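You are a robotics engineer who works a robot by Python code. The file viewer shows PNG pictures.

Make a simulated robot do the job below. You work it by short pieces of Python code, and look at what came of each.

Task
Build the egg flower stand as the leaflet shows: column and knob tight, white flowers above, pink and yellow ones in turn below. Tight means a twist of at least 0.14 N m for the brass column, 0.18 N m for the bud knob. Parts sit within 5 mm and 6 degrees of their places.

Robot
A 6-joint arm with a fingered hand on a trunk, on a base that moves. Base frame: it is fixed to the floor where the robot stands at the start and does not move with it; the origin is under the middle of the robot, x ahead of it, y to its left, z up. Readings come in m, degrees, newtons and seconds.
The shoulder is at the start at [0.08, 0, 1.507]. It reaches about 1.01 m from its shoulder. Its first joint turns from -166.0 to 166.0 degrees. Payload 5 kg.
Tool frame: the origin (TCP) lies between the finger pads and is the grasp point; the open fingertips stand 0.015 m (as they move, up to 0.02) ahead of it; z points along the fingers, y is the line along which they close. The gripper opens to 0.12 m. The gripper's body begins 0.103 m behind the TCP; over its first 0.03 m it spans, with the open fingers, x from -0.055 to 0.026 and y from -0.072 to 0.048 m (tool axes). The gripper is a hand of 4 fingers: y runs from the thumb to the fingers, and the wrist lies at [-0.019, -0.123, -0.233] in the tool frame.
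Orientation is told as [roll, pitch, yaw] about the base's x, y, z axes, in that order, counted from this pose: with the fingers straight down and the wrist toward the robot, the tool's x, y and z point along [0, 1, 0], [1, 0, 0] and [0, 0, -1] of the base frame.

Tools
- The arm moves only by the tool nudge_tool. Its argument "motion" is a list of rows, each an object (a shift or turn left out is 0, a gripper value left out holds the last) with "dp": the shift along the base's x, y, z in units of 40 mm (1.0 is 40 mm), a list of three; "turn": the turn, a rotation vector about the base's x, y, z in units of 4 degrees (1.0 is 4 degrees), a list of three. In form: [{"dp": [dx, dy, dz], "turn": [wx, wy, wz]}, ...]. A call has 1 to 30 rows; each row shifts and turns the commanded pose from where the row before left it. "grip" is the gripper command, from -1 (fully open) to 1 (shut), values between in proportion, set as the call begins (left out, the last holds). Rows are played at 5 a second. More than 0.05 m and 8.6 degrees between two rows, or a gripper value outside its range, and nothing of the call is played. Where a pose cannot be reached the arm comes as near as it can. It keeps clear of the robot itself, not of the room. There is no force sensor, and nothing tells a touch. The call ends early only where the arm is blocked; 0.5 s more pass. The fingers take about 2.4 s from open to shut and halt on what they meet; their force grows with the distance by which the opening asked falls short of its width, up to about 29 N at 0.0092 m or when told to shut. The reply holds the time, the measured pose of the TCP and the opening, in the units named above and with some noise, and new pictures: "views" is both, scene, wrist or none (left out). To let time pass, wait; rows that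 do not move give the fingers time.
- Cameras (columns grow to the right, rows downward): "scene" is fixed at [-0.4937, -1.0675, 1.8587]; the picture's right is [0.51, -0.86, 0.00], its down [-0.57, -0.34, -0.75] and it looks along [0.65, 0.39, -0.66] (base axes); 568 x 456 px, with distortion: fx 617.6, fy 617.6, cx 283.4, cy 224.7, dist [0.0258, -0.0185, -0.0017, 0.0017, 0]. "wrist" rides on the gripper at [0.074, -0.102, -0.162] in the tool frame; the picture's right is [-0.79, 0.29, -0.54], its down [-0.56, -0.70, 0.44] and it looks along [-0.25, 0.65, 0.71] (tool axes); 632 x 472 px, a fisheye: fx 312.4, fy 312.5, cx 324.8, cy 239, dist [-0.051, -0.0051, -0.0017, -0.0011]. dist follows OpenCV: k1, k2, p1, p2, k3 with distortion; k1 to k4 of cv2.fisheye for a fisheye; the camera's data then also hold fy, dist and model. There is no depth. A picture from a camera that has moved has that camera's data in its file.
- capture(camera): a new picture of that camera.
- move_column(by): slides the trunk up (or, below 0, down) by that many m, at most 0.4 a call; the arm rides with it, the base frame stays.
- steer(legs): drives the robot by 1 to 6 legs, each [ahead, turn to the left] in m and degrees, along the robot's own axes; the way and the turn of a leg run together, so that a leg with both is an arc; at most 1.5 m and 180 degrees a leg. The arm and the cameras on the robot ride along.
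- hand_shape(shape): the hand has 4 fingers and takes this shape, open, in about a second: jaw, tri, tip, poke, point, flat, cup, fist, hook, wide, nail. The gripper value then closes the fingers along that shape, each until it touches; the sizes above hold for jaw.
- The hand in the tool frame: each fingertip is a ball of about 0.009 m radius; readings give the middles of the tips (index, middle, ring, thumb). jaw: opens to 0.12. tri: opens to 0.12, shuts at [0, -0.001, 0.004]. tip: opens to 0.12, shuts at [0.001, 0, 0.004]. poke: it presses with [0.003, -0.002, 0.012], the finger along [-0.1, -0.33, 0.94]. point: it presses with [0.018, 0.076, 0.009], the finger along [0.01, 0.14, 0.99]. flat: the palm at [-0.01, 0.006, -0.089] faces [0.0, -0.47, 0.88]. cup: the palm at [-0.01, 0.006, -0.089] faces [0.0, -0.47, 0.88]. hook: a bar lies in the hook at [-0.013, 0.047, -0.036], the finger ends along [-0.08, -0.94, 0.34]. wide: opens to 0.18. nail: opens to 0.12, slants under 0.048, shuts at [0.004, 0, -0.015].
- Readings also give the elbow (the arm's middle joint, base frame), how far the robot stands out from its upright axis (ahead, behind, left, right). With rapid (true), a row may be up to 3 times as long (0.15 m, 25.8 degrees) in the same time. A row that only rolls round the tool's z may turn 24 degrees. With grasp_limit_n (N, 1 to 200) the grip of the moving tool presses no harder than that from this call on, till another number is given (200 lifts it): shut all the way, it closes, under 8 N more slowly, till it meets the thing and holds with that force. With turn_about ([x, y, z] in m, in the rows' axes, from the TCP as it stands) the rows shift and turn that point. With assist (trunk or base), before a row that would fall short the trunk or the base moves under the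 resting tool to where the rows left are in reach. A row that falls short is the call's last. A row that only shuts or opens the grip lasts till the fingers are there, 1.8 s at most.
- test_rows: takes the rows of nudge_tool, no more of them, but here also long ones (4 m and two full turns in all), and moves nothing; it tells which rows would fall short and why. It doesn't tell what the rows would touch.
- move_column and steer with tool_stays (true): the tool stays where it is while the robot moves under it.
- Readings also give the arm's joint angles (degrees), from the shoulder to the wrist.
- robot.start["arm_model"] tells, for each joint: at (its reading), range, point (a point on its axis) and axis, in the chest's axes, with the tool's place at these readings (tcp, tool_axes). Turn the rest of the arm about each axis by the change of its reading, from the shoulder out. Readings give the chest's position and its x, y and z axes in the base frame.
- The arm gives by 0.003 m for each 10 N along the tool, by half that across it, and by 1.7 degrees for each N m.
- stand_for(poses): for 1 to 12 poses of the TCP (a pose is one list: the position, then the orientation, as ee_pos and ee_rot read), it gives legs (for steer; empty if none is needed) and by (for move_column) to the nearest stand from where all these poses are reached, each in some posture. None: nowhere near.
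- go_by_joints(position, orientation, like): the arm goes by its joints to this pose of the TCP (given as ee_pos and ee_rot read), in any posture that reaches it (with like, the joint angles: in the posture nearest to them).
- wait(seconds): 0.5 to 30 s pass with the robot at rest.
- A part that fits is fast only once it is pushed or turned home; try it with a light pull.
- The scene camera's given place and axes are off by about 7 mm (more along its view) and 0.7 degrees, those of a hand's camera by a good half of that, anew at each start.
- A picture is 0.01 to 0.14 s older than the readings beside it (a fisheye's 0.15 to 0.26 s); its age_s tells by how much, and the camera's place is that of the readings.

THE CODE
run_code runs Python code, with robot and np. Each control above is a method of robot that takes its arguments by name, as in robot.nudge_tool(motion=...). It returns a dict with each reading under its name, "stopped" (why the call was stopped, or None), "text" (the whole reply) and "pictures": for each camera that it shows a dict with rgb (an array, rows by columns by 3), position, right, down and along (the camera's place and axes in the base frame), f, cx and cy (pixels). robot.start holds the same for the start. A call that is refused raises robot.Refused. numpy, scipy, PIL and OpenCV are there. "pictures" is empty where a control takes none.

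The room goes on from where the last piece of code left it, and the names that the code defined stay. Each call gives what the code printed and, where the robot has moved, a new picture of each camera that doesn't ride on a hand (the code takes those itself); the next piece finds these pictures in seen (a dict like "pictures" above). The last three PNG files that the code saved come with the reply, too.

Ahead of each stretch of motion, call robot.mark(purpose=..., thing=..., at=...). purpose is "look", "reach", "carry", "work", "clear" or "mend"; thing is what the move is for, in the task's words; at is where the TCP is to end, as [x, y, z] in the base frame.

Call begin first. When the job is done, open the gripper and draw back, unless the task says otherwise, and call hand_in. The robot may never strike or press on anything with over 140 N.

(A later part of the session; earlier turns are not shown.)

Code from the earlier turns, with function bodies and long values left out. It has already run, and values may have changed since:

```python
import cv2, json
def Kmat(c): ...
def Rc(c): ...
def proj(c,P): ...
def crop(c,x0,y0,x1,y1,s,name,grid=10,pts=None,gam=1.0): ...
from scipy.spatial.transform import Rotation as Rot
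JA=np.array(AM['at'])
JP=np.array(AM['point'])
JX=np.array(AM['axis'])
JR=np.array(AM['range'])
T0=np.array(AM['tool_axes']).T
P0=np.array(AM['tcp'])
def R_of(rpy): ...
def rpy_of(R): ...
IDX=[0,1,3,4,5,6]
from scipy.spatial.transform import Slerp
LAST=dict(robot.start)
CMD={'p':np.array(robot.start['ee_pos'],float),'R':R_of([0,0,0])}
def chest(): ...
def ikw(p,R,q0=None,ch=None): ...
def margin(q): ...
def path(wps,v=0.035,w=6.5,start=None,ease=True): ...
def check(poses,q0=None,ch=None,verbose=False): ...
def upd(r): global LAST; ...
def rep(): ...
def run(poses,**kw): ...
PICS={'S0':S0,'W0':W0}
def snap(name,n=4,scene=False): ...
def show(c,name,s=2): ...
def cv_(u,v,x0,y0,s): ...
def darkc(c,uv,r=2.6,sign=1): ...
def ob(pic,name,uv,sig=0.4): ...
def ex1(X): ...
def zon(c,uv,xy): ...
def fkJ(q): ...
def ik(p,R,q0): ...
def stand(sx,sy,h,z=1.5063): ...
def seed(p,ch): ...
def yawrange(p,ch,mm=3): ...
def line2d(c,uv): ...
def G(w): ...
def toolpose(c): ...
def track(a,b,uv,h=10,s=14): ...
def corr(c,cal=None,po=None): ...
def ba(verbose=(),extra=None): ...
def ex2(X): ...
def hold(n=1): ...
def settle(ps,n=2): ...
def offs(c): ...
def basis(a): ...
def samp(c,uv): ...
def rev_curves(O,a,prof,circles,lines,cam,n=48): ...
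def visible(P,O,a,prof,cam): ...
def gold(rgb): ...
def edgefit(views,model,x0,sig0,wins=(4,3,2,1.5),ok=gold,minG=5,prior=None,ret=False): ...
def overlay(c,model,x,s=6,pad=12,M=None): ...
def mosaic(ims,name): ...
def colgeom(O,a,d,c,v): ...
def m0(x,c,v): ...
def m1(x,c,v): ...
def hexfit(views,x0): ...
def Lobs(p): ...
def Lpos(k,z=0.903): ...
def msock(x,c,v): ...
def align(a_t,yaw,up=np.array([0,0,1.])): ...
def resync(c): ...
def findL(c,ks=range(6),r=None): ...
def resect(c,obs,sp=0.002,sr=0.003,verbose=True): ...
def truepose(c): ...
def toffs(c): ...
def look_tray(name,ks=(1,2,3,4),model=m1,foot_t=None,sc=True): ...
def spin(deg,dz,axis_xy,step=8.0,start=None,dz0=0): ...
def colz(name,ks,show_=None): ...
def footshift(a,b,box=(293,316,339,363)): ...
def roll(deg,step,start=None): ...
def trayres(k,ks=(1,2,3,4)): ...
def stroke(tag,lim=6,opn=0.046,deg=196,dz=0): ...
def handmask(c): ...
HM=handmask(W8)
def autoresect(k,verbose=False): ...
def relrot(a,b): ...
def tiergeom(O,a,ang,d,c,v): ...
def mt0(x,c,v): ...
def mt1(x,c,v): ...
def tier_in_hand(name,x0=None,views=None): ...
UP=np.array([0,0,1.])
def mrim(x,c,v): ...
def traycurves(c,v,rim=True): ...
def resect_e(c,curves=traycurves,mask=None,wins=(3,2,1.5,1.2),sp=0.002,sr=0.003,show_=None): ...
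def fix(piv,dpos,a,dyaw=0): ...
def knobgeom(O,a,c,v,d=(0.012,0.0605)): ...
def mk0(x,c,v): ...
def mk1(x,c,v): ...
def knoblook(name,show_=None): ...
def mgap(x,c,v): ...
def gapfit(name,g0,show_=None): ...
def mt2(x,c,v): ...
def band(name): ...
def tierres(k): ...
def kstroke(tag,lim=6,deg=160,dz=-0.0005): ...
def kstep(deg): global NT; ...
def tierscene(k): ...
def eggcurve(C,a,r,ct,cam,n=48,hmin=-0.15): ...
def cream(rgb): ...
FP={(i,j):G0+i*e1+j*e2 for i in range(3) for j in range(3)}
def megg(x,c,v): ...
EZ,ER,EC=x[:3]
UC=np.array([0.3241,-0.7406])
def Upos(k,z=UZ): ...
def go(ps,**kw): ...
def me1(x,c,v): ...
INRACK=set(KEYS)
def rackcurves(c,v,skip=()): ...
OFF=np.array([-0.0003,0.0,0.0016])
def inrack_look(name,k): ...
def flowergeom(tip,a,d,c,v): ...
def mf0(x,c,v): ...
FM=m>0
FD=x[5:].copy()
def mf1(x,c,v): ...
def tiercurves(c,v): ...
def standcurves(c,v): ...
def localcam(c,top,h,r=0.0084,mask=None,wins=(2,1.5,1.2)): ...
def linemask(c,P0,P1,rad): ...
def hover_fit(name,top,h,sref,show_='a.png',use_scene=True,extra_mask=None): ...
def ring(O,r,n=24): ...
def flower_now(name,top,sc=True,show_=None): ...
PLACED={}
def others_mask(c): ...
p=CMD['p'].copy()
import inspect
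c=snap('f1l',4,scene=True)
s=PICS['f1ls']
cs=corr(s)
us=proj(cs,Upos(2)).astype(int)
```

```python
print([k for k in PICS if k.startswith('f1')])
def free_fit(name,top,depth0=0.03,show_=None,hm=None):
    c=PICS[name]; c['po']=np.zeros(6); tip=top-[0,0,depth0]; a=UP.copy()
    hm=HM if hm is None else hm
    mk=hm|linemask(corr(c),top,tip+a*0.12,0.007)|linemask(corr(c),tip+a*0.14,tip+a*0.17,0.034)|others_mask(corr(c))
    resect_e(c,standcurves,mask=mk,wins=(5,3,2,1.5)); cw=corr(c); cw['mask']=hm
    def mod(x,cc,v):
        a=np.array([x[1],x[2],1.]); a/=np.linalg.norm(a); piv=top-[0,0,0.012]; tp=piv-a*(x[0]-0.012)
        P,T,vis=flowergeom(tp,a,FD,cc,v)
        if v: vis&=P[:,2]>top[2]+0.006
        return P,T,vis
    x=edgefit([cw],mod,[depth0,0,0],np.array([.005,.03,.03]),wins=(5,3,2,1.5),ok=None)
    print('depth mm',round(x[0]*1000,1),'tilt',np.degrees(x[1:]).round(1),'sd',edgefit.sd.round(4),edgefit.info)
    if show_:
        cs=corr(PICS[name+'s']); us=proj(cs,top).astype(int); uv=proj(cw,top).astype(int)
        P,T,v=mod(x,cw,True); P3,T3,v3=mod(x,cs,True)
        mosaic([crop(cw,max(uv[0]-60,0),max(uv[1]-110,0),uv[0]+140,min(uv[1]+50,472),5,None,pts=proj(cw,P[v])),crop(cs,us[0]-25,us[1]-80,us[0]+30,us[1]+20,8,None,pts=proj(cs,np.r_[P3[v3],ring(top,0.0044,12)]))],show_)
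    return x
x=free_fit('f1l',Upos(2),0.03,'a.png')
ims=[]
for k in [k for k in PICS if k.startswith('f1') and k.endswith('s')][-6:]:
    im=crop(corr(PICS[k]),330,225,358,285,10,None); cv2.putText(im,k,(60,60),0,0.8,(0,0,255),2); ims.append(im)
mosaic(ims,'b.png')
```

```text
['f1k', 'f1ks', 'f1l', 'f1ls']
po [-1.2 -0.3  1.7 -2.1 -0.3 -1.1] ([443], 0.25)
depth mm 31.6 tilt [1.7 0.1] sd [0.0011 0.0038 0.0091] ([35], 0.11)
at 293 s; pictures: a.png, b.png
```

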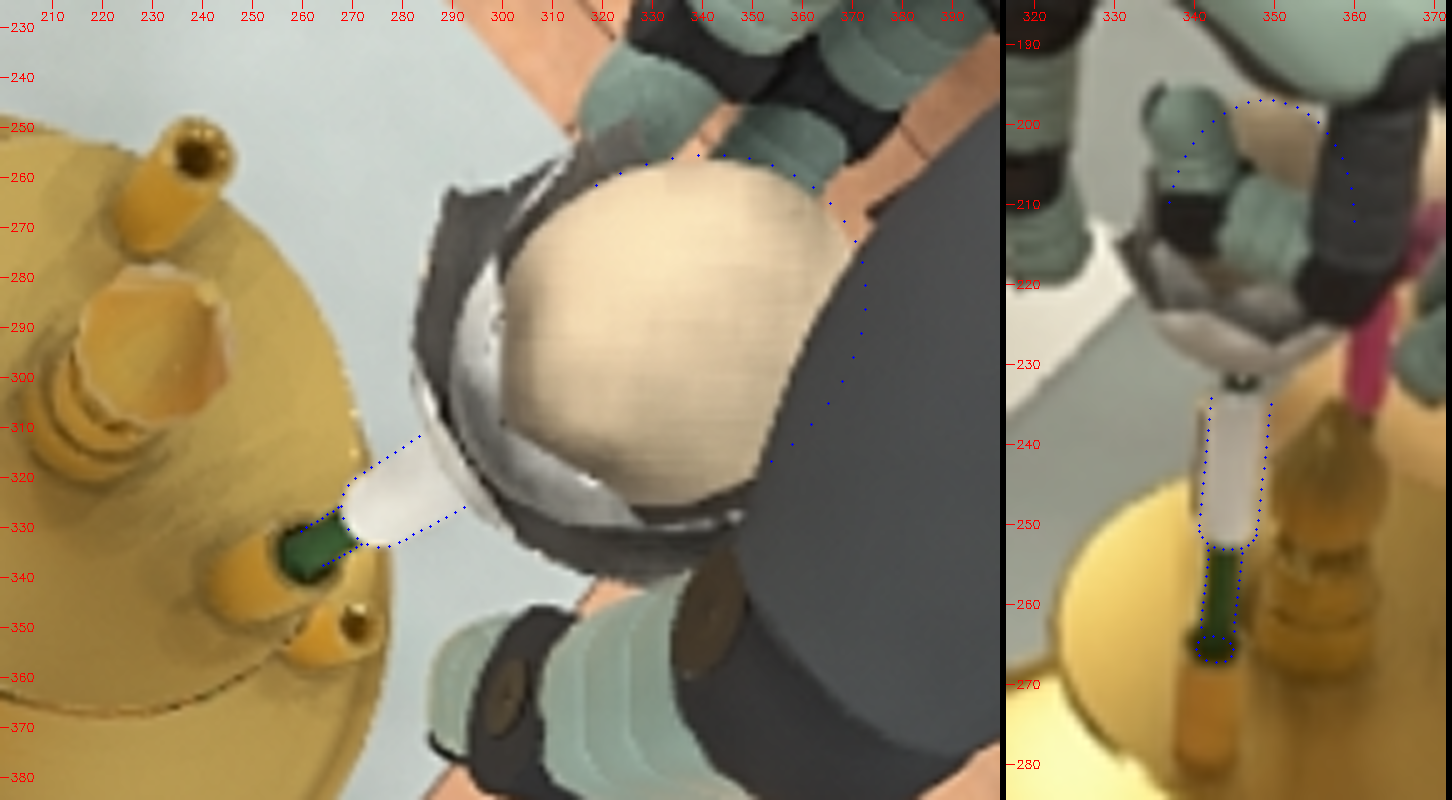

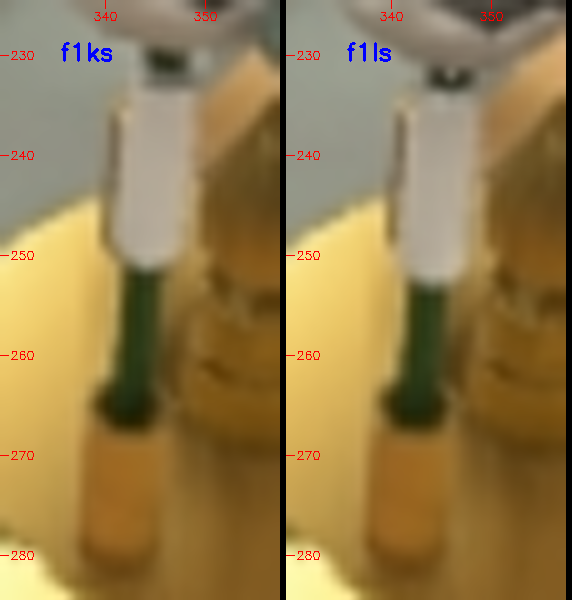

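```python
ims=[];im2=[]
for k in ['F1h','F1i','F1j','f1l']:
    im=crop(corr(PICS[k+'s']),330,225,358,285,12,None); cv2.putText(im,k,(60,60),0,0.8,(0,0,255),2); ims.append(im)
    uv=proj(corr(PICS[k]),Upos(2)).astype(int)
    im=crop(corr(PICS[k]),uv[0]-25,uv[1]-45,uv[0]+40,uv[1]+25,6,None); im2.append(im)
mosaic(ims,'b.png'); mosaic(im2,'a.png')
for k in ['F1h','F1i','F1j','f1l']:
    s=PICS[k+'s']['rgb'].astype(float); 
    prof=s[240:270,342:345].mean(1)[:,2]
    print(k,prof.round(0)[5:20])
for k,d in [('F1h',0.014),('F1i',0.032),('F1j',0.027),('f1l',0.031)]:
    print(k); free_fit(k,Upos(2),d,None,hm=FM|HM if k[0]=='F' else HM)
```

```text
F1h [144. 119.  49.  28.  25.  22.  28.  27.  25.  21.  21.  20.  21.  21.  21.]
F1i [145. 146. 145. 145. 145. 143. 143. 135.  84.  29.  21.  22.  21.  21.  21.]
F1j [149. 150. 148. 147. 145. 133.  94.  37.  26.  24.  21.  21.  22.  22.  22.]
f1l [149. 148. 149. 148. 147. 146. 145. 128.  71.  29.  23.  22.  23.  23.  22.]
F1h
po [-0.8 -0.2  2.5 -1.8 -0.9 -1.6] ([455], 0.27)
depth mm 13.2 tilt [-0.1  0. ] sd [0.0011 0.0032 0.0073] ([46], 0.16)
F1i
po [-1.  -0.3  1.3 -3.5 -0.7  0.5] ([449], 0.24)
depth mm 31.2 tilt [-0.2 -0. ] sd [0.001  0.0041 0.008 ] ([33], 0.17)
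F1j
po [-1.1 -0.2  1.  -1.9 -0.1 -1.3] ([449], 0.23)
depth mm 28.0 tilt [2.  0.1] sd [0.0011 0.0033 0.0086] ([40], 0.11)
f1l
po [-1.3 -0.3  1.7 -2.  -0.1 -1.1] ([448], 0.24)
depth mm 31.9 tilt [ 1.7 -0. ] sd [0.001  0.0036 0.0084] ([36], 0.11)
at 293 s; pictures: b.png, a.png
```

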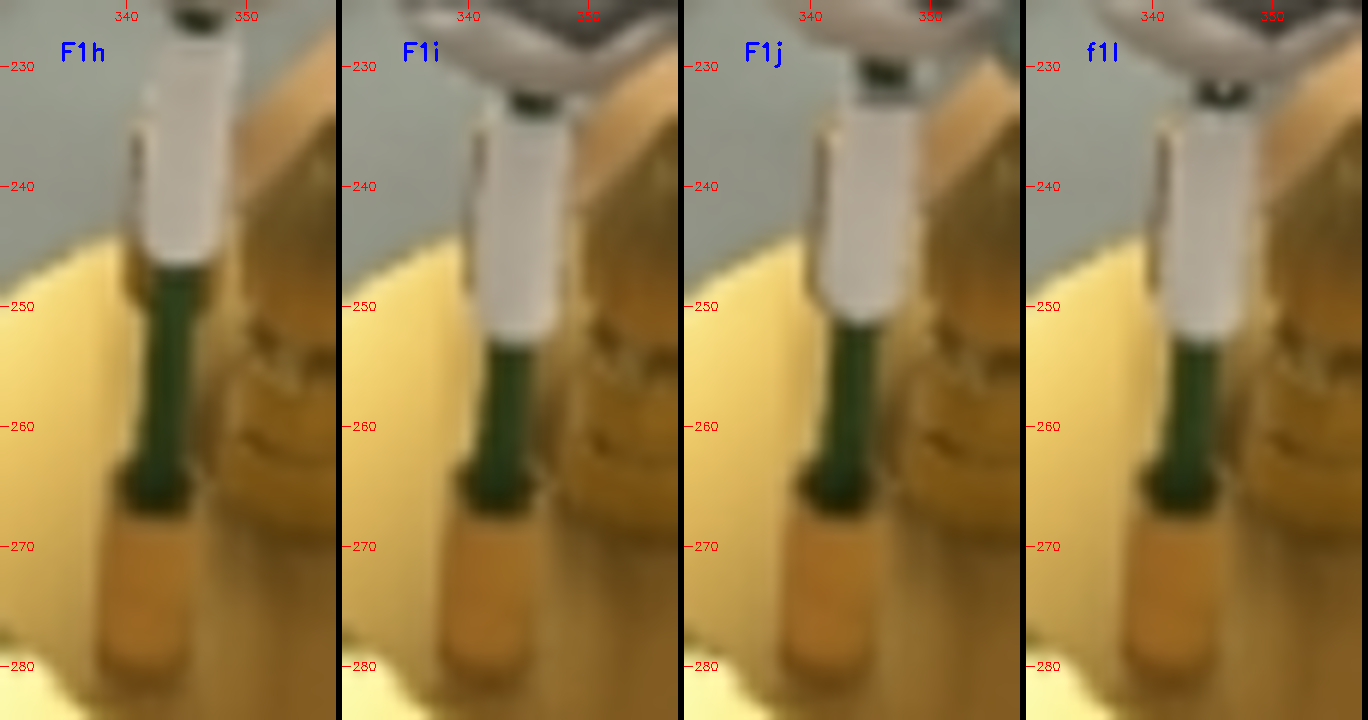

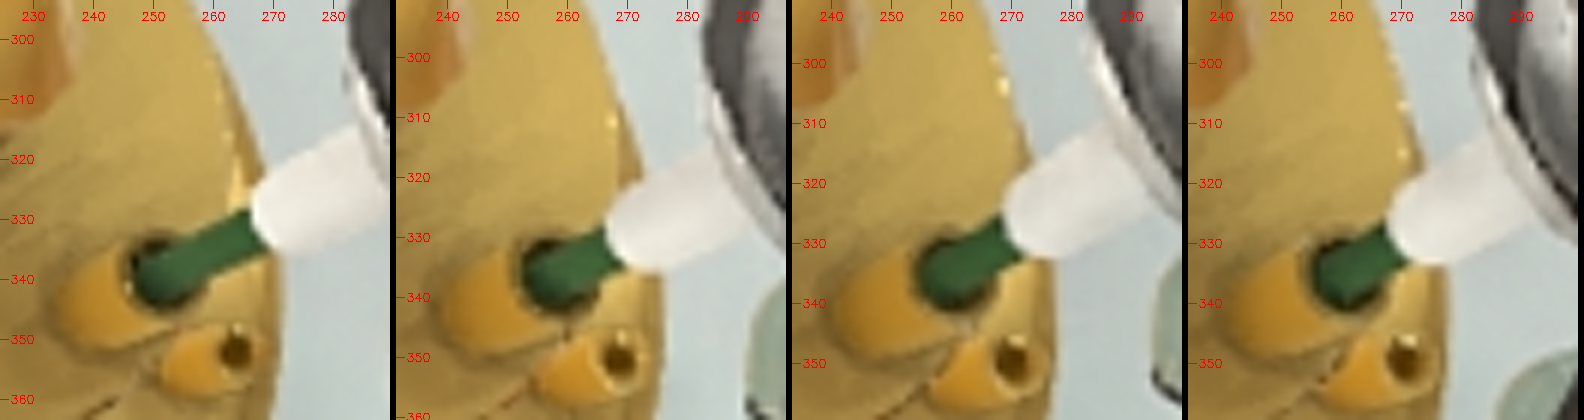

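```python
PLACED['U2']=Upos(2)-[0,0,0.032]
print(JR, JA, IDX); print(JP); print(JX); print(P0,T0)
print([k for k in PICS if k.endswith('s') and k[:-1] in PICS])
s=corr(PICS['f1ls']); p,R=truepose(PICS['f1l'])
P,Rr,J,pt=fkJ(np.array(LAST['joint angles'])); cp,cR=chest(); ptw=pt@cR.T+cp
print(ptw, (ptw-p)@R)
pts=np.r_[p+np.array(LAST['fingertips'])@R.T,[p+R@np.array([0.074,-0.102,-0.162])],ptw]
crop(s,110,40,420,270,5,'a.png',grid=20,pts=proj(s,pts));
```

```text
[[-164.  164.]
 [ -66.  124.]
 [   0.    0.]
 [   2.  147.]
 [-164.  164.]
 [-115.  115.]
 [-172.  172.]] [ 118.28   33.96    0.     65.91   35.68 -114.69 -107.27] [0, 1, 3, 4, 5, 6]
[[ 0.08    0.0003  0.1051]
 [ 0.08    0.0003  0.0001]
 [ 0.0477 -0.0598 -0.1012]
 [-0.043  -0.2283 -0.3159]
 [-0.0969 -0.3286 -0.3354]
 [-0.2047 -0.5291 -0.2957]
 [-0.1626 -0.5291 -0.3516]]
[[ 0.     -0.0002 -1.    ]
 [-0.8806  0.4738 -0.0001]
 [ 0.      0.      0.    ]
 [-0.8806  0.4738 -0.0001]
 [-0.4668 -0.8676  0.1716]
 [-0.7627  0.2967 -0.5747]
 [ 0.6017 -0.0002 -0.7987]]
[-0.0818 -0.5097 -0.5287] [[ 0.      1.     -0.0001]
 [ 1.      0.     -0.0003]
 [-0.0003 -0.0001 -1.    ]]
['W5s', 'W7s', 'W8s', 'W9s', 'W10s', 'W11s', 'W12s', 'C1os', 'C1as', 'C1bs', 'C2bs', 'C3bs', 'C4bs', 'C5bs', 'C6bs', 'C7bs', 'T0s', 'T1s', 'T2s', 'T3s', 'T4s', 'U1s', 'U5s', 'U6s', 'U7s', 'U8s', 'K1s', 'K3s', 'K4s', 'K5s', 'N1as', 'N1bs', 'N2bs', 'N3bs', 'N4bs', 'N5bs', 'N6bs', 'N7bs', 'N8bs', 'KT1s', 'KT2s', 'KT3s', 'KT4s', 'KT5s', 'KT6s', 'KR1s', 'KT7s', 'KT8s', 'KR2s', 'F1as', 'F1bs', 'F1cs', 'F1ds', 'F1es', 'F1fs', 'F1gs', 'F1hs', 'F1is', 'F1js', 'f1ks', 'f1ls']
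[[ 0.198  -0.2383  1.6569]
 [ 0.198  -0.2383  1.5519]
 [ 0.2077 -0.3557  1.1603]
 [ 0.2163 -0.4583  1.2127]
 [ 0.2296 -0.6165  1.3806]
 [ 0.2386 -0.6581  1.3251]] [[ 0.0284 -0.4987 -0.5131]
 [ 0.0282 -0.4995 -0.4081]
 [ 0.0124 -0.3854 -0.0157]
 [-0.0007 -0.283  -0.0675]
 [-0.0207 -0.1243 -0.2344]
 [-0.0207 -0.0821 -0.1785]]
at 293 s; pictures: a.png
```

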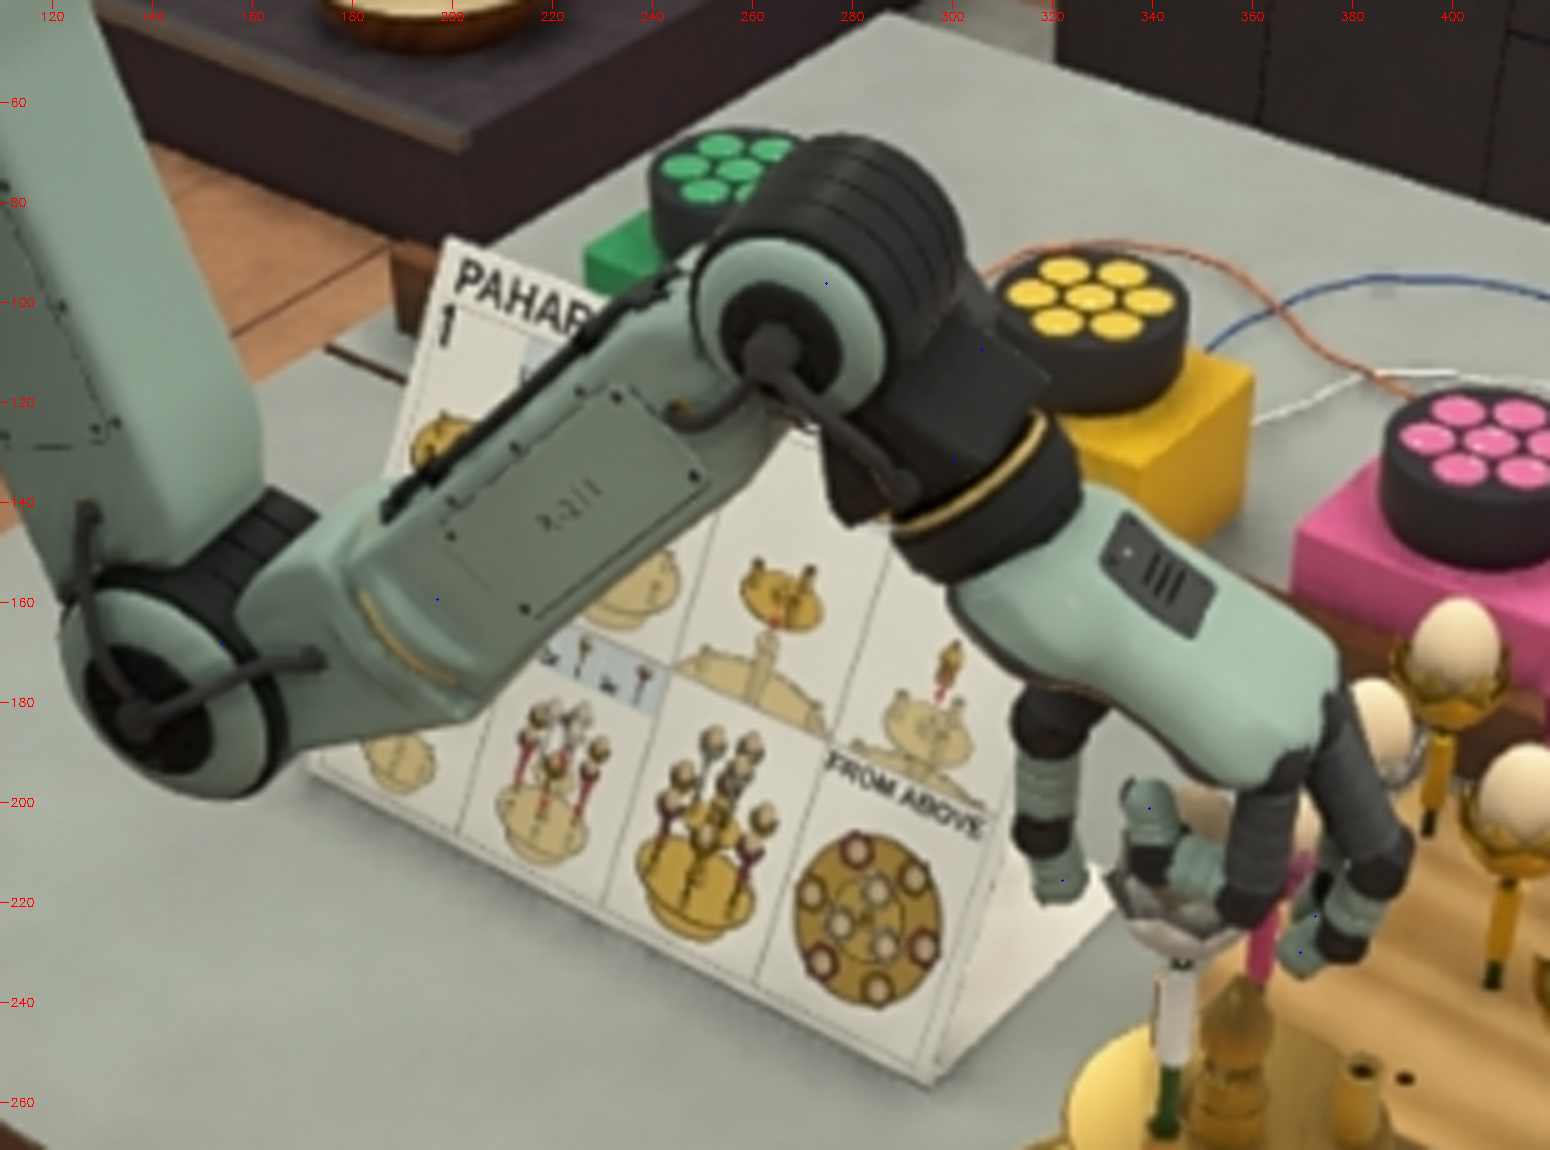

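```python
def ray(c,uv):
    u=np.array(uv,float)
    if c['model']=='fisheye':
        d=cv2.fisheye.undistortPoints(u.reshape(1,1,2),Kmat(c),np.array(c['dist']))[0,0]
    else: d=cv2.undistortPoints(u.reshape(1,1,2),Kmat(c),np.array(c['dist']))[0,0]
    d=Rc(c)@np.r_[d,1]; return d/np.linalg.norm(d)
def ontool(c,uv,x,p,R):
    o=R.T@(c['position']-p); d=R.T@ray(c,uv); return o+d*(x-o[0])/d[0]
for n,uv,x in [('mid MCP',(372,183),-0.013),('mid PIP',(385,212),-0.012),('mid DIP',(378,226),-0.011),('mid tip',(370,230),-0.011),('ring MCP',(364,190),-0.035),('ring PIP',(359,218),-0.035),('ring DIP',(340,212),-0.034),('ring tip',(339,201),-0.034),('th IP',(318,206),0.0),('th MCP',(320,184),0.0),('th base',(322,165),0)]:
    print(n,ontool(s,uv,x,p,R).round(3))
ims=[]
for k in ['F1ds','F1fs','K3s','C1as','C3bs','T1s']:
    c=PICS[k[:-1]]; pp,RR=toolpose(c); cs=corr(PICS[k]); uv=proj(cs,pp+RR@np.array([0,-0.03,-0.1])).astype(int)
    print(k,rpy_of(RR).round(0),c['w'])
    ims.append(crop(cs,max(uv[0]-70,0),max(uv[1]-70,0),uv[0]+70,uv[1]+70,4,None,grid=0,pts=proj(cs,pp+np.array([[0.074,-0.102,-0.162],[0,0,0]])@RR.T)))
mosaic(ims[:3],'a.png'); mosaic(ims[3:],'b.png')
```

```text
mid MCP [-0.013  0.039 -0.1  ]
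mid PIP [-0.012  0.066 -0.044]
mid DIP [-0.011  0.057 -0.01 ]
mid tip [-0.011  0.044  0.003]
ring MCP [-0.035  0.031 -0.1  ]
ring PIP [-0.035  0.027 -0.039]
ring DIP [-0.034 -0.006 -0.043]
ring tip [-0.034 -0.009 -0.066]
th IP [ 0.    -0.054 -0.017]
th MCP [ 0.    -0.052 -0.067]
th base [ 0.    -0.05  -0.107]
F1ds [  0.  -0. -66.] 0.047
F1fs [  0.  -0. -66.] 0.0467
K3s [-0. -0.  2.] 0.0199
C1as [ 0. -0. 27.] 0.0196
C3bs [   0.   -0. -169.] 0.0171
T1s [  0.  -0. -88.] 0.0151
at 293 s; pictures: a.png, b.png
```

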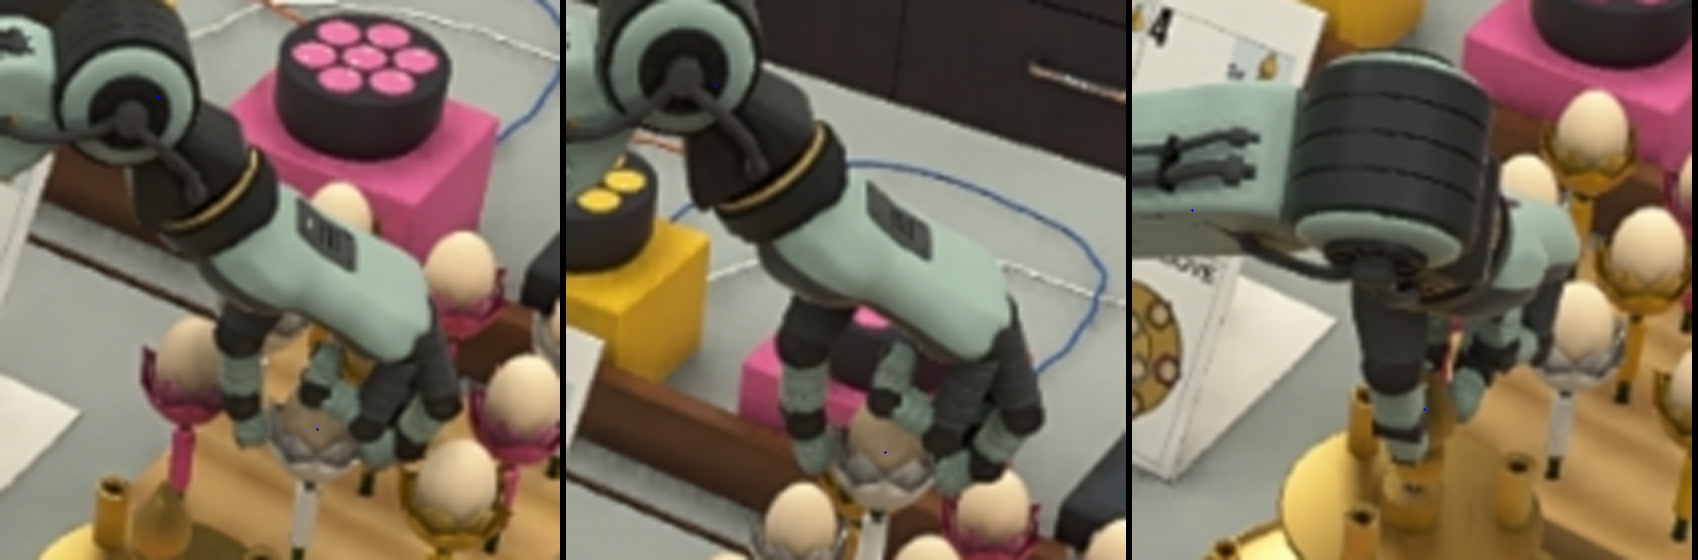

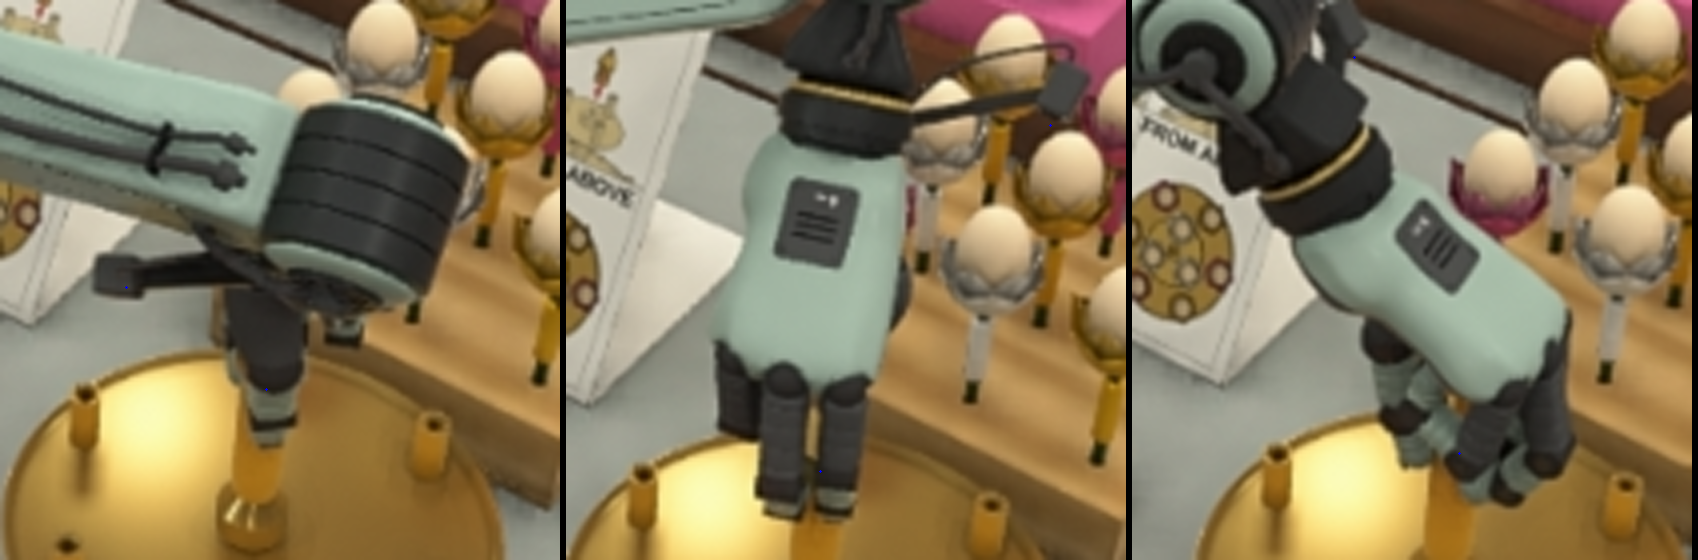

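```python
def chain(pts,rs,step=0.007):
    o=[]
    for i in range(len(pts)-1):
        a,b=np.array(pts[i],float),np.array(pts[i+1],float); n=max(1,int(np.ceil(np.linalg.norm(b-a)/max(step,0.6*min(rs[i],rs[i+1])))))
        for t in np.linspace(0,1,n+1)[:-1]: o.append(np.r_[a+(b-a)*t,rs[i]+(rs[i+1]-rs[i])*t])
    o.append(np.r_[pts[-1],rs[-1]]); return np.array(o)
def handS(w):
    d=(w-0.0694)/2; S=[];tag=[]
    for x in (0.011,-0.012):
        a=chain([(x,0.036,-0.098),(x,0.066+0.55*d,-0.044),(x,0.057+0.9*d,-0.01),(x,0.044+d,0.004)],[0.013,0.0115,0.0105,0.009]); S.append(a); tag+=['fing']*len(a)
    a=chain([(-0.04,0.031,-0.098),(-0.036,0.027,-0.039),(-0.034,-0.006,-0.043),(-0.034,-0.009,-0.07)],[0.015,0.0115,0.0105,0.009]); S.append(a); tag+=['ring']*len(a)
    a=chain([(0,-0.045-d,0.0036),(0,-0.054-0.85*d,-0.017),(0.003,-0.054-0.4*d,-0.067),(0.005,-0.05,-0.11)],[0.009,0.0115,0.016,0.022]); S.append(a); tag+=['thumb']*len(a)
    for x in (-0.037,-0.015,0.005):
        a=chain([(x,0.028,-0.105),(x,-0.01,-0.128),(x,-0.045,-0.15)],[0.02,0.022,0.024]); S.append(a); tag+=['palm']*len(a)
    a=chain([(-0.02,-0.066,-0.16),(-0.02,-0.095,-0.195),(-0.02,-0.124,-0.234)],[0.037,0.039,0.052]); S.append(a); tag+=['wrist']*len(a)
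    a=chain([(0.012,-0.078,-0.17),(0.066,-0.104,-0.178)],[0.011,0.011]); S.append(a); tag+=['cam']*len(a)
    a=chain([(0.076,-0.108,-0.171),(0.08,-0.114,-0.184)],[0.019,0.018]); S.append(a); tag+=['cam']*len(a)
    return np.concatenate(S),np.array(tag)
_HS={}
def robotS(p,R,w,q=None,ch=None):
    if w not in _HS: _HS[w]=handS(w)
    S,tag=_HS[w]; W=np.c_[p+S[:,:3]@R.T,S[:,3]]
    if q is not None:
        cp,cR=chest() if ch is None else ch; pt=fkJ(q)[3]@cR.T+cp
        a=chain([pt[4],pt[3],pt[2],pt[1]],[0.05,0.052,0.066,0.06]); W=np.r_[W,a]; tag=np.r_[tag,['arm']*len(a)]
    return W,tag
def drawS(c,W,box,s,col=(255,0,0)):
    x0,y0,x1,y1=box; im=crop(c,x0,y0,x1,y1,s,None,grid=0); m=np.zeros(im.shape[:2],np.uint8)
    for w_ in W:
        uv=proj(c,w_[:3]); r=w_[3]*c['f']/((w_[:3]-c['position'])@c['along'])
        cv2.circle(m,(int((uv[0]-x0+.5)*s),int((uv[1]-y0+.5)*s)),int(r*s),1,-1)
    e=cv2.morphologyEx(m,cv2.MORPH_GRADIENT,np.ones((2,2),np.uint8))>0; im[e]=col; return im
W,_=robotS(p,R,0.0694,np.array(LAST['joint angles']))
mosaic([drawS(s,W,(110,40,420,270),4)],'a.png')
ims=[]
for k in ['F1fs','C1as','C3bs']:
    c=PICS[k[:-1]]; pp,RR=toolpose(c); cs=corr(PICS[k]); uv=proj(cs,pp+RR@np.array([0,-0.03,-0.1])).astype(int)
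    ims.append(drawS(cs,robotS(pp,RR,c['w'])[0],(max(uv[0]-70,0),max(uv[1]-70,0),uv[0]+70,uv[1]+70),4))
mosaic(ims,'b.png')
```

```text
at 293 s; pictures: a.png, b.png
```

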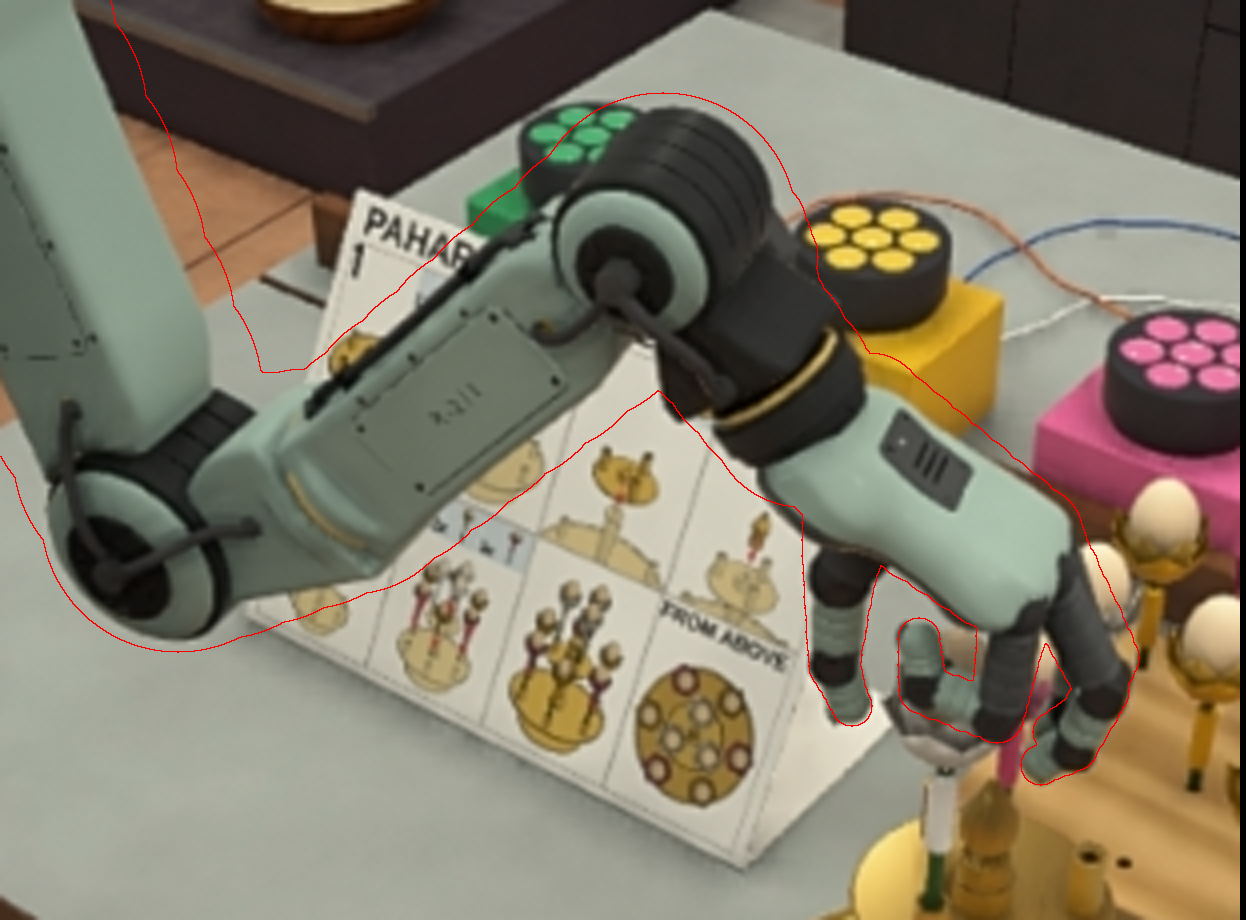

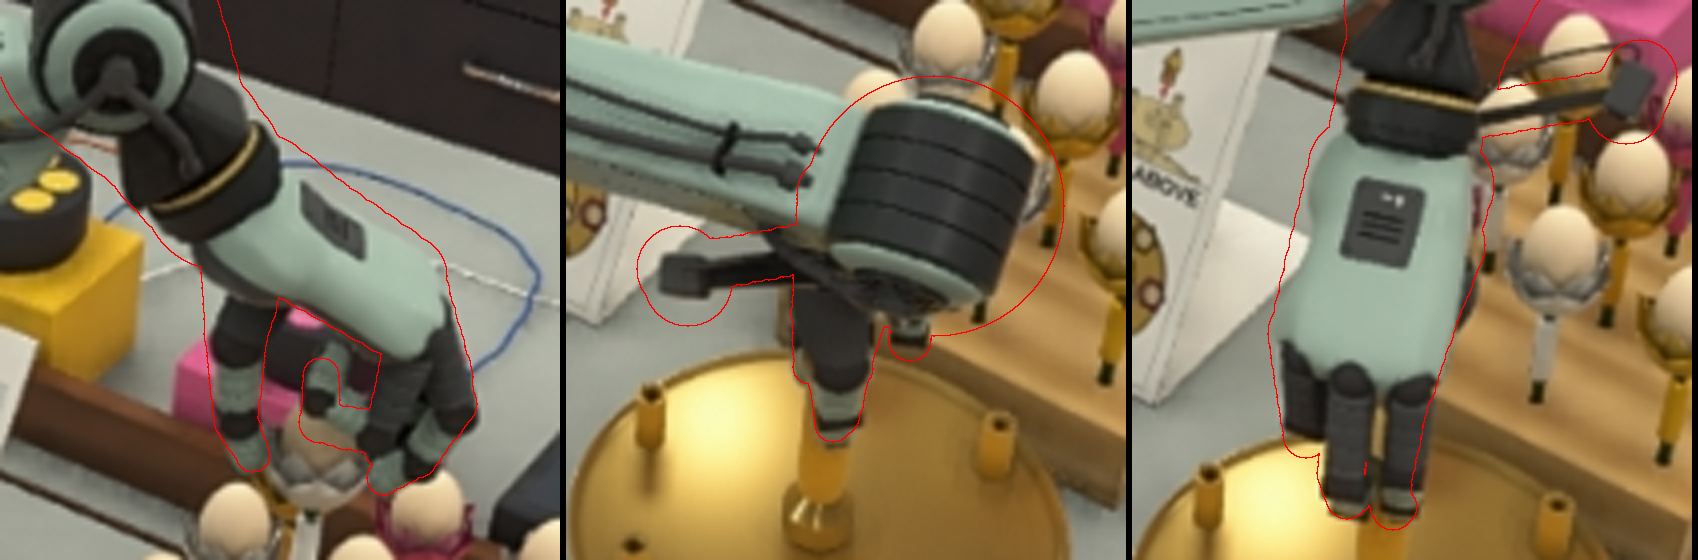

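```python
_old=handS
def handS(w):
    S,tag=_old(w); i=np.where(tag=='wrist')[0]; S[i[2:-1],3]+=0.005; return S,tag
_HS={}
def flowerS(tip,a=UP):
    L=FD[0]; hs=[(L-0.006,0.031),(L+0.006,0.021),(L+0.017,0.0155),(L-0.024,0.016)]+[(h,0.0068) for h in np.arange(0.07,0.125,0.008)]+[(h,0.0042) for h in np.arange(0.004,0.07,0.006)]
    return np.array([np.r_[tip+a*h,r] for h,r in hs])
def standS():
    S=[np.r_[UC,z,0.015] for z in np.arange(1.0,1.066,0.008)]+[np.r_[UC,z,0.014] for z in np.arange(0.88,1.0,0.012)]
    for k in range(3): S+=[np.r_[Upos(k)[:2],z,0.007] for z in np.arange(1.0,1.029,0.007)]
    for k in range(6): S+=[np.r_[Lpos(k)[:2],z,0.007] for z in np.arange(0.875,0.898,0.007)]
    for r_ in (0.062,0.05,0.035):
        S+=[np.r_[UC+r_*np.array([np.cos(a),np.sin(a)]),0.996,0.004] for a in np.arange(0,2*np.pi,0.008/r_)]
    return np.array(S)
STS=standS()
def leafS():
    b0,b1,t0,t1=np.array([.496,-.12,.801]),np.array([.457,-.53,.801]),np.array([.645,-.127,1.064]),np.array([.605,-.546,1.064])
    S=[np.r_[(b0*(1-u)+b1*u)*(1-v)+(t0*(1-u)+t1*u)*v,0.012] for u in np.linspace(0,1,22) for v in np.linspace(0,1,16)]
    S+=[np.r_[t1*(1-v)+(2*t1-b1-[0,0,2*0.263])*v,0.012] for v in np.linspace(0,1,16)]
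    return np.array(S)
LFS=leafS()
RTIP=EZ-FD[0]
def worldS(placed,inrack):
    S=[STS,LFS]; tg=['stand']*len(STS)+['leaf']*len(LFS)
    for k,t in placed.items(): f=flowerS(t); S.append(f); tg+=[k]*len(f)
    for k in inrack: f=flowerS(np.r_[FP[k],RTIP]); S.append(f); tg+=[str(k)]*len(f)
    return np.concatenate(S),np.array(tg)
from scipy.spatial.distance import cdist
def clr(A,B):
    D=cdist(A[0][:,:3],B[0][:,:3])-A[0][:,3:4]-B[0][:,3][None]; i,j=np.unravel_index(D.argmin(),D.shape); return D[i,j],A[1][i],B[1][j]
def Rl(yaw,al,be=0):
    return R_of([0,0,yaw])@Rot.from_euler('yx',[al,be],degrees=True).as_matrix()
CH=chest()
def iktrack(p,R,ch=None,n=6):
    ch=CH if ch is None else ch
    q,az=seed(p,ch); R0=R_of([0,0,az]); q,e=ikw(p,R0,q,ch); sl=Slerp([0,1],Rot.from_matrix([R0,R]))
    for t in np.linspace(0,1,n+1)[1:]: q,e=ikw(p,sl(t).as_matrix(),q,ch)
    return q,e
print(Rl(-76,20)@np.array([0,0,-1.]),Rl(-76,0,20)@np.array([0,0,-1.]))
ALLP={f'U{k}':Upos(k)-[0,0,.032] for k in range(3)}; ALLP.update({f'L{k}':Lpos(k)-[0,0,.032] for k in range(6)})
GH=0.005   # head centre (grip point) below equator
def tcp_for(tip,R): return tip+np.array([0,0,FD[0]-GH])-R@np.array([0,0,0.004])
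import time; t0=time.time()
RES={}
for k in range(6):
    nm=f'L{k}'; Wd=worldS({a:b for a,b in ALLP.items() if a!=nm},[]); out=[]
    for yaw in range(-200,60,10):
        for al in (-40,-30,-20,-10,0,10,20,30,40):
            R=Rl(yaw,al); p=tcp_for(ALLP[nm],R)
            c1=clr(robotS(p,R,0.064),Wd); c2=clr(robotS(p+[0,0,.042],R,0.047),Wd); c=min(c1,c2,key=lambda x:x[0])
            if c[0]<0.006: continue
            q,e=iktrack(p,R); q2,e2=ikw(p+[0,0,.05],R,q,CH)
            if max(e,e2)>1e-3: continue
            m=min(margin(q),margin(q2))
            if m<2: continue
            c3=clr(robotS(p,R,0.064,q,CH),Wd); c=min(c,c3,key=lambda x:x[0])
            out.append((yaw,al,round(c[0]*1000),str(c[1]),str(c[2]),round(m)))
    RES[nm]=out; print(nm,len(out),round(time.time()-t0))
    for al in (-40,-30,-20,-10,0,10,20,30,40):
        o=[x for x in out if x[1]==al and x[2]>=6]
        if o: print('   al',al,[(x[0],x[2],x[5]) for x in o])
```

```text
[-0.3319 -0.0827  0.9397] [ 0.0827 -0.3319  0.9397]
L0 31 3
   al -40 [(-100, 11, 8), (-90, 15, 14), (-80, 18, 20), (-70, 24, 26), (-60, 30, 32), (-50, 25, 32), (-40, 19, 28), (-30, 15, 26), (-20, 14, 25), (-10, 13, 25), (0, 8, 26)]
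   al -30 [(-110, 7, 4), (-100, 12, 9), (-90, 14, 15), (-80, 17, 20), (-70, 22, 26), (-60, 26, 31), (-50, 24, 29), (-40, 18, 27), (-30, 15, 26), (-20, 15, 26), (-10, 13, 27)]
   al -20 [(-110, 8, 7), (-100, 12, 12), (-90, 14, 17), (-80, 15, 22), (-70, 18, 26), (-60, 18, 29), (-50, 18, 28), (-40, 15, 28), (-30, 9, 28)]
L1 43 7
   al -40 [(-40, 11, 15), (-30, 15, 13), (-20, 18, 13), (-10, 24, 14), (0, 30, 16), (10, 25, 19), (20, 19, 19), (30, 15, 11), (40, 14, 4)]
   al -30 [(-40, 7, 13), (-30, 11, 13), (-20, 15, 14), (-10, 19, 15), (0, 24, 18), (10, 24, 18), (20, 18, 11), (30, 15, 4)]
   al -20 [(-10, 8, 19), (0, 13, 15), (10, 19, 9), (20, 18, 3)]
   al 10 [(-150, 12, 2), (-140, 10, 8), (-130, 12, 14), (-120, 9, 16)]
   al 20 [(-160, 14, 4), (-150, 11, 11), (-140, 9, 17), (-130, 9, 15), (-120, 14, 14), (-110, 13, 13)]
   al 30 [(-170, 16, 5), (-160, 14, 13), (-150, 11, 18), (-140, 7, 15), (-120, 8, 13), (-110, 12, 13), (-100, 10, 15)]
   al 40 [(-180, 23, 5), (-170, 17, 13), (-160, 15, 21), (-150, 10, 18), (-110, 6, 15)]
L2 50 11
   al -40 [(-40, 8, 15), (-30, 10, 16), (20, 11, 9), (30, 15, 2)]
   al -30 [(-20, 7, 19), (-10, 8, 22), (10, 7, 9), (20, 12, 3)]
   al -20 [(10, 9, 2)]
   al 0 [(-140, 11, 8), (-130, 11, 14), (-120, 9, 18)]
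   al 10 [(-150, 18, 11), (-140, 22, 17), (-130, 22, 19), (-120, 17, 18), (-110, 13, 17), (-100, 8, 18)]
   al 20 [(-170, 16, 8), (-160, 16, 15), (-150, 19, 19), (-140, 24, 17), (-130, 25, 16), (-120, 19, 16), (-110, 15, 17), (-100, 14, 19), (-90, 11, 21)]
   al 30 [(-190, 12, 2), (-180, 17, 10), (-170, 15, 17), (-160, 16, 20), (-150, 19, 17), (-140, 25, 16), (-130, 28, 15), (-120, 21, 16), (-110, 16, 18), (-100, 14, 21), (-90, 11, 25), (-80, 7, 23)]
   al 40 [(-190, 16, 9), (-180, 14, 18), (-170, 14, 22), (-160, 15, 19), (-150, 20, 17), (-140, 26, 16), (-130, 30, 17), (-120, 23, 18), (-110, 17, 21), (-100, 15, 25), (-90, 10, 30)]
L3 46 16
   al 0 [(-60, 9, 25), (-50, 11, 22), (-40, 12, 18), (-30, 11, 14), (-20, 9, 10)]
   al 10 [(-90, 12, 30), (-80, 20, 28), (-70, 22, 25), (-60, 17, 22), (-50, 13, 18), (-40, 13, 14), (-30, 12, 10), (-20, 10, 6), (-10, 12, 3)]
   al 20 [(-110, 8, 33), (-100, 16, 34), (-90, 19, 31), (-80, 24, 28), (-70, 25, 24), (-60, 19, 20), (-50, 15, 16), (-40, 14, 11), (-30, 11, 8), (-20, 9, 4)]
   al 30 [(-120, 12, 31), (-110, 15, 34), (-100, 16, 37), (-90, 19, 33), (-80, 25, 28), (-70, 28, 23), (-60, 21, 18), (-50, 16, 14), (-40, 14, 10), (-30, 11, 6), (-20, 7, 3)]
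   al 40 [(-130, 9, 30), (-120, 14, 33), (-110, 14, 36), (-100, 15, 41), (-90, 20, 35), (-80, 26, 29), (-70, 30, 23), (-60, 23, 17), (-50, 17, 13), (-40, 15, 9), (-30, 10, 6)]
L4 33 24
   al -40 [(-130, 13, 13), (-120, 8, 15)]
   al -30 [(-140, 15, 9), (-130, 13, 12)]
   al -20 [(-160, 14, 4), (-150, 8, 6)]
   al 0 [(-20, 10, 20), (-10, 10, 16), (0, 8, 13)]
   al 10 [(-70, 8, 32), (-60, 6, 30), (-30, 17, 20), (-20, 22, 17), (-10, 22, 14), (0, 17, 12), (10, 13, 11)]
   al 20 [(-80, 9, 35), (-70, 6, 32), (-60, 7, 29), (-50, 16, 25), (-40, 16, 22), (-30, 19, 18), (-20, 24, 16)]
   al 30 [(-90, 7, 41), (-70, 12, 32), (-60, 17, 28), (-50, 15, 24), (-40, 16, 21), (-30, 19, 18)]
   al 40 [(-80, 15, 38), (-70, 16, 33), (-60, 14, 28), (-50, 14, 24)]
L5 24 30
   al -40 [(-120, 30, 10), (-110, 25, 14), (-100, 19, 18), (-90, 15, 24), (-80, 14, 29), (-70, 13, 35), (-60, 14, 41), (-50, 16, 45)]
   al -30 [(-140, 14, 4), (-130, 19, 7), (-120, 23, 10), (-110, 24, 15), (-100, 18, 19), (-90, 15, 24), (-80, 15, 29), (-70, 17, 34), (-60, 17, 38)]
   al -20 [(-130, 8, 8), (-120, 13, 12), (-110, 18, 17), (-100, 18, 21), (-90, 16, 26), (-80, 17, 30), (-70, 14, 33)]
at 293 s; pictures: none, as the robot has not moved
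```

```python
def search(tip,Wd,yaws,als,up=0.042,wo=0.064,cmin=0.004,desc=False):
    out=[]
    for yaw in yaws:
        for al in als:
            R=Rl(yaw,al); p=tcp_for(tip,R)
            c=min(clr(robotS(p,R,wo),Wd),clr(robotS(p+[0,0,up],R,0.047),Wd),key=lambda x:x[0])
            if c[0]<cmin: continue
            q,e=iktrack(p,R); q2,e2=ikw(p+[0,0,up+0.008],R,q,CH)
            if max(e,e2)>1e-3: continue
            m=min(margin(q),margin(q2))
            if m<1.5: continue
            c=min(c,clr(robotS(p,R,wo,q,CH),Wd),key=lambda x:x[0])
            out.append((yaw,al,round(c[0]*1000),str(c[1]),str(c[2]),round(m)))
    for al in als:
        o=[x for x in out if x[1]==al and x[2]>=cmin*1000]
        if o: print('   al',al,[(x[0],x[2],x[5])+((x[3],x[4]) if desc else ()) for x in o])
    return out
for nm,pl in [('U0',['U2']),('U1',['U2','U0']),('U1',['U2']),('U0',['U2','U1'])]:
    print(nm,pl); search(ALLP[nm],worldS({k:ALLP[k] for k in pl},[]),range(-160,20,10),(-20,-10,0,10,20))
for k in [(2,2),(1,0)]:
    print(k); search(np.r_[FP[k],RTIP],worldS({'U2':ALLP['U2']},INRACK-{k}),range(-120,20,10),(-20,-10,0,10,20),up=0.06,wo=0.068)
```

```text
U0 ['U2']
   al -20 [(-110, 43, 2), (-100, 36, 6), (-90, 28, 9), (-80, 21, 11), (-70, 14, 13), (-60, 8, 14), (0, 7, 5)]
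   al -10 [(-110, 37, 3), (-100, 36, 6), (-90, 28, 8), (-80, 21, 10), (-70, 14, 11), (-60, 7, 11)]
   al 0 [(-120, 27, 3), (-110, 28, 5), (-100, 29, 7), (-90, 28, 9), (-80, 20, 10), (-70, 12, 10), (-60, 5, 9)]
   al 10 [(-130, 15, 4), (-120, 17, 7), (-110, 18, 9), (-100, 20, 11), (-90, 24, 11), (-80, 17, 11), (-70, 9, 11)]
   al 20 [(-130, 6, 11), (-120, 7, 13), (-110, 8, 15), (-100, 12, 15), (-90, 17, 15), (-80, 13, 14), (-70, 6, 12)]
U1 ['U2', 'U0']
   al -20 [(-60, 6, 8), (-50, 12, 9), (-40, 19, 8), (-30, 26, 7), (-20, 21, 5), (-10, 14, 3)]
   al -10 [(-50, 11, 5), (-40, 18, 4), (-30, 26, 2)]
   al 0 [(-50, 9, 2)]
   al 10 [(-50, 7, 2)]
U1 ['U2']
   al -20 [(-90, 26, 2), (-80, 34, 4), (-70, 41, 6), (-60, 46, 8), (-50, 43, 9), (-40, 36, 8), (-30, 28, 7), (-20, 21, 5), (-10, 14, 3)]
   al -10 [(-80, 31, 3), (-70, 35, 4), (-60, 37, 5), (-50, 37, 5), (-40, 36, 4), (-30, 28, 2)]
   al 0 [(-90, 18, 2), (-80, 21, 3), (-70, 25, 4), (-60, 27, 3), (-50, 28, 2)]
   al 10 [(-110, 7, 3), (-100, 7, 4), (-90, 8, 5), (-80, 12, 5), (-70, 15, 5), (-60, 17, 4), (-50, 18, 2)]
   al 20 [(-70, 6, 7), (-60, 7, 5), (-50, 8, 2)]
U0 ['U2', 'U1']
   al -20 [(-60, 7, 14), (0, 7, 5)]
   al -10 [(-60, 7, 11)]
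   al 0 [(-120, 5, 3), (-70, 7, 10), (-60, 5, 9)]
   al 10 [(-130, 9, 4), (-70, 8, 11)]
   al 20 [(-130, 6, 11), (-70, 6, 12)]
(2, 2)
   al -20 [(-50, 13, 26), (-40, 11, 33), (-30, 4, 37)]
   al -10 [(-60, 9, 25), (-50, 17, 30), (-40, 11, 31)]
   al 0 [(-60, 11, 31), (-50, 17, 29), (-40, 9, 22)]
   al 10 [(-70, 5, 36), (-60, 13, 31), (-50, 15, 21)]
   al 20 [(-70, 6, 37), (-60, 13, 27)]
(1, 0)
   al 0 [(-50, 5, 39)]
   al 10 [(-50, 6, 40)]
at 293 s; pictures: none, as the robot has not moved
```

```python
GH=0.007
def dense(ps,start=None,n=3):
    p0,R0=(CMD['p'],CMD['R']) if start is None else start; o=[]
    for p,R in ps:
        sl=Slerp([0,1],Rot.from_matrix([R0,R]))
        for t in np.linspace(0,1,n+1)[1:]: o.append((p0+(p-p0)*t,sl(t).as_matrix()))
        p0,R0=p,R
    return o
def pcheck(ps,w,Wd,held=None,start=None,q0=None,verbose=True,n=3):
    q=np.array(LAST['joint angles'] if q0 is None else q0,float); res=[];m=1e9;em=0
    for i,(p,R) in enumerate(dense(ps,start,n)):
        q,e=ikw(p,R,q,CH); m=min(m,margin(q)); em=max(em,e)
        c=clr(robotS(p+OFF,R,w,q,CH),Wd); r=[c[0],c[1],c[2]]
        if held is not None:
            f=flowerS(p+OFF+R@held[0],R@held[1]); c=clr((f,np.array(['flower']*len(f))),Wd); r+=[c[0],c[2]]
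        res.append(r)
    rows=[min(res[i*n:(i+1)*n],key=lambda r:r[0]) for i in range(len(ps))]
    if verbose:
        print('rows',len(ps),'margin',round(m,1),'err',round(em,4),'q end',q.round(0))
        print(' hand:',[(round(r[0]*1000),str(r[1]),str(r[2])) if r[0]<0.02 else round(r[0]*1000) for r in rows])
        if held is not None:
            rows=[min(res[i*n:(i+1)*n],key=lambda r:r[3]) for i in range(len(ps))]
            print(' flower:',[(round(r[3]*1000),str(r[4])) if r[3]<0.02 else round(r[3]*1000) for r in rows])
    return q
k=(1,0); Rg=Rl(-52,0); pg=tcp_for(np.r_[FP[k],RTIP],Rg)-OFF; print(pg)
p0=CMD['p'].copy()
ps=path([(p0+[0,0,0.04],CMD['R']),(p0+[0.02,0.002,0.072],Rl(-76,0)),(np.array([0.45,-0.70,1.19]),Rl(-64,0)),(pg+[-0.02,-0.002,0.10],Rl(-53,0)),(pg+[0,0,0.055],Rg)],v=0.04)
ps2=path([(pg,Rg)],v=0.016,start=ps[-1])
ps=ps[:-1]+[((ps[-1][0]+ps2[0][0])/2,Rg)]+ps2[1:]
Wd=worldS(PLACED,INRACK-{k})
pcheck(ps,0.068,Wd);
print([p.round(3).tolist() for p,R in ps])
```

```text
[ 0.6143 -0.6751  0.965 ]
rows 18 margin 3.2 err 0.0 q end [ 32.  14.   0.  87.  -3. -65.   5.]
 hand: [(4, 'fing', 'U2'), (9, 'fing', 'U2'), 29, 46, 65, 87, 108, 132, 144, 116, 90, 65, 41, 30, (18, 'fing', '(1, 1)'), (12, 'fing', '(1, 1)'), (7, 'fing', '(1, 1)'), (6, 'fing', '(1, 1)')]
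[[0.277, -0.734, 1.166], [0.281, -0.734, 1.203], [0.31, -0.73, 1.219], [0.346, -0.723, 1.215], [0.382, -0.715, 1.208], [0.417, -0.707, 1.2], [0.452, -0.7, 1.189], [0.486, -0.694, 1.173], [0.516, -0.689, 1.152], [0.543, -0.684, 1.127], [0.569, -0.68, 1.1], [0.591, -0.678, 1.07], [0.608, -0.676, 1.037], [0.614, -0.675, 1.017], [0.614, -0.675, 0.999], [0.614, -0.675, 0.986], [0.614, -0.675, 0.972], [0.614, -0.675, 0.965]]
at 293 s; pictures: none, as the robot has not moved
```

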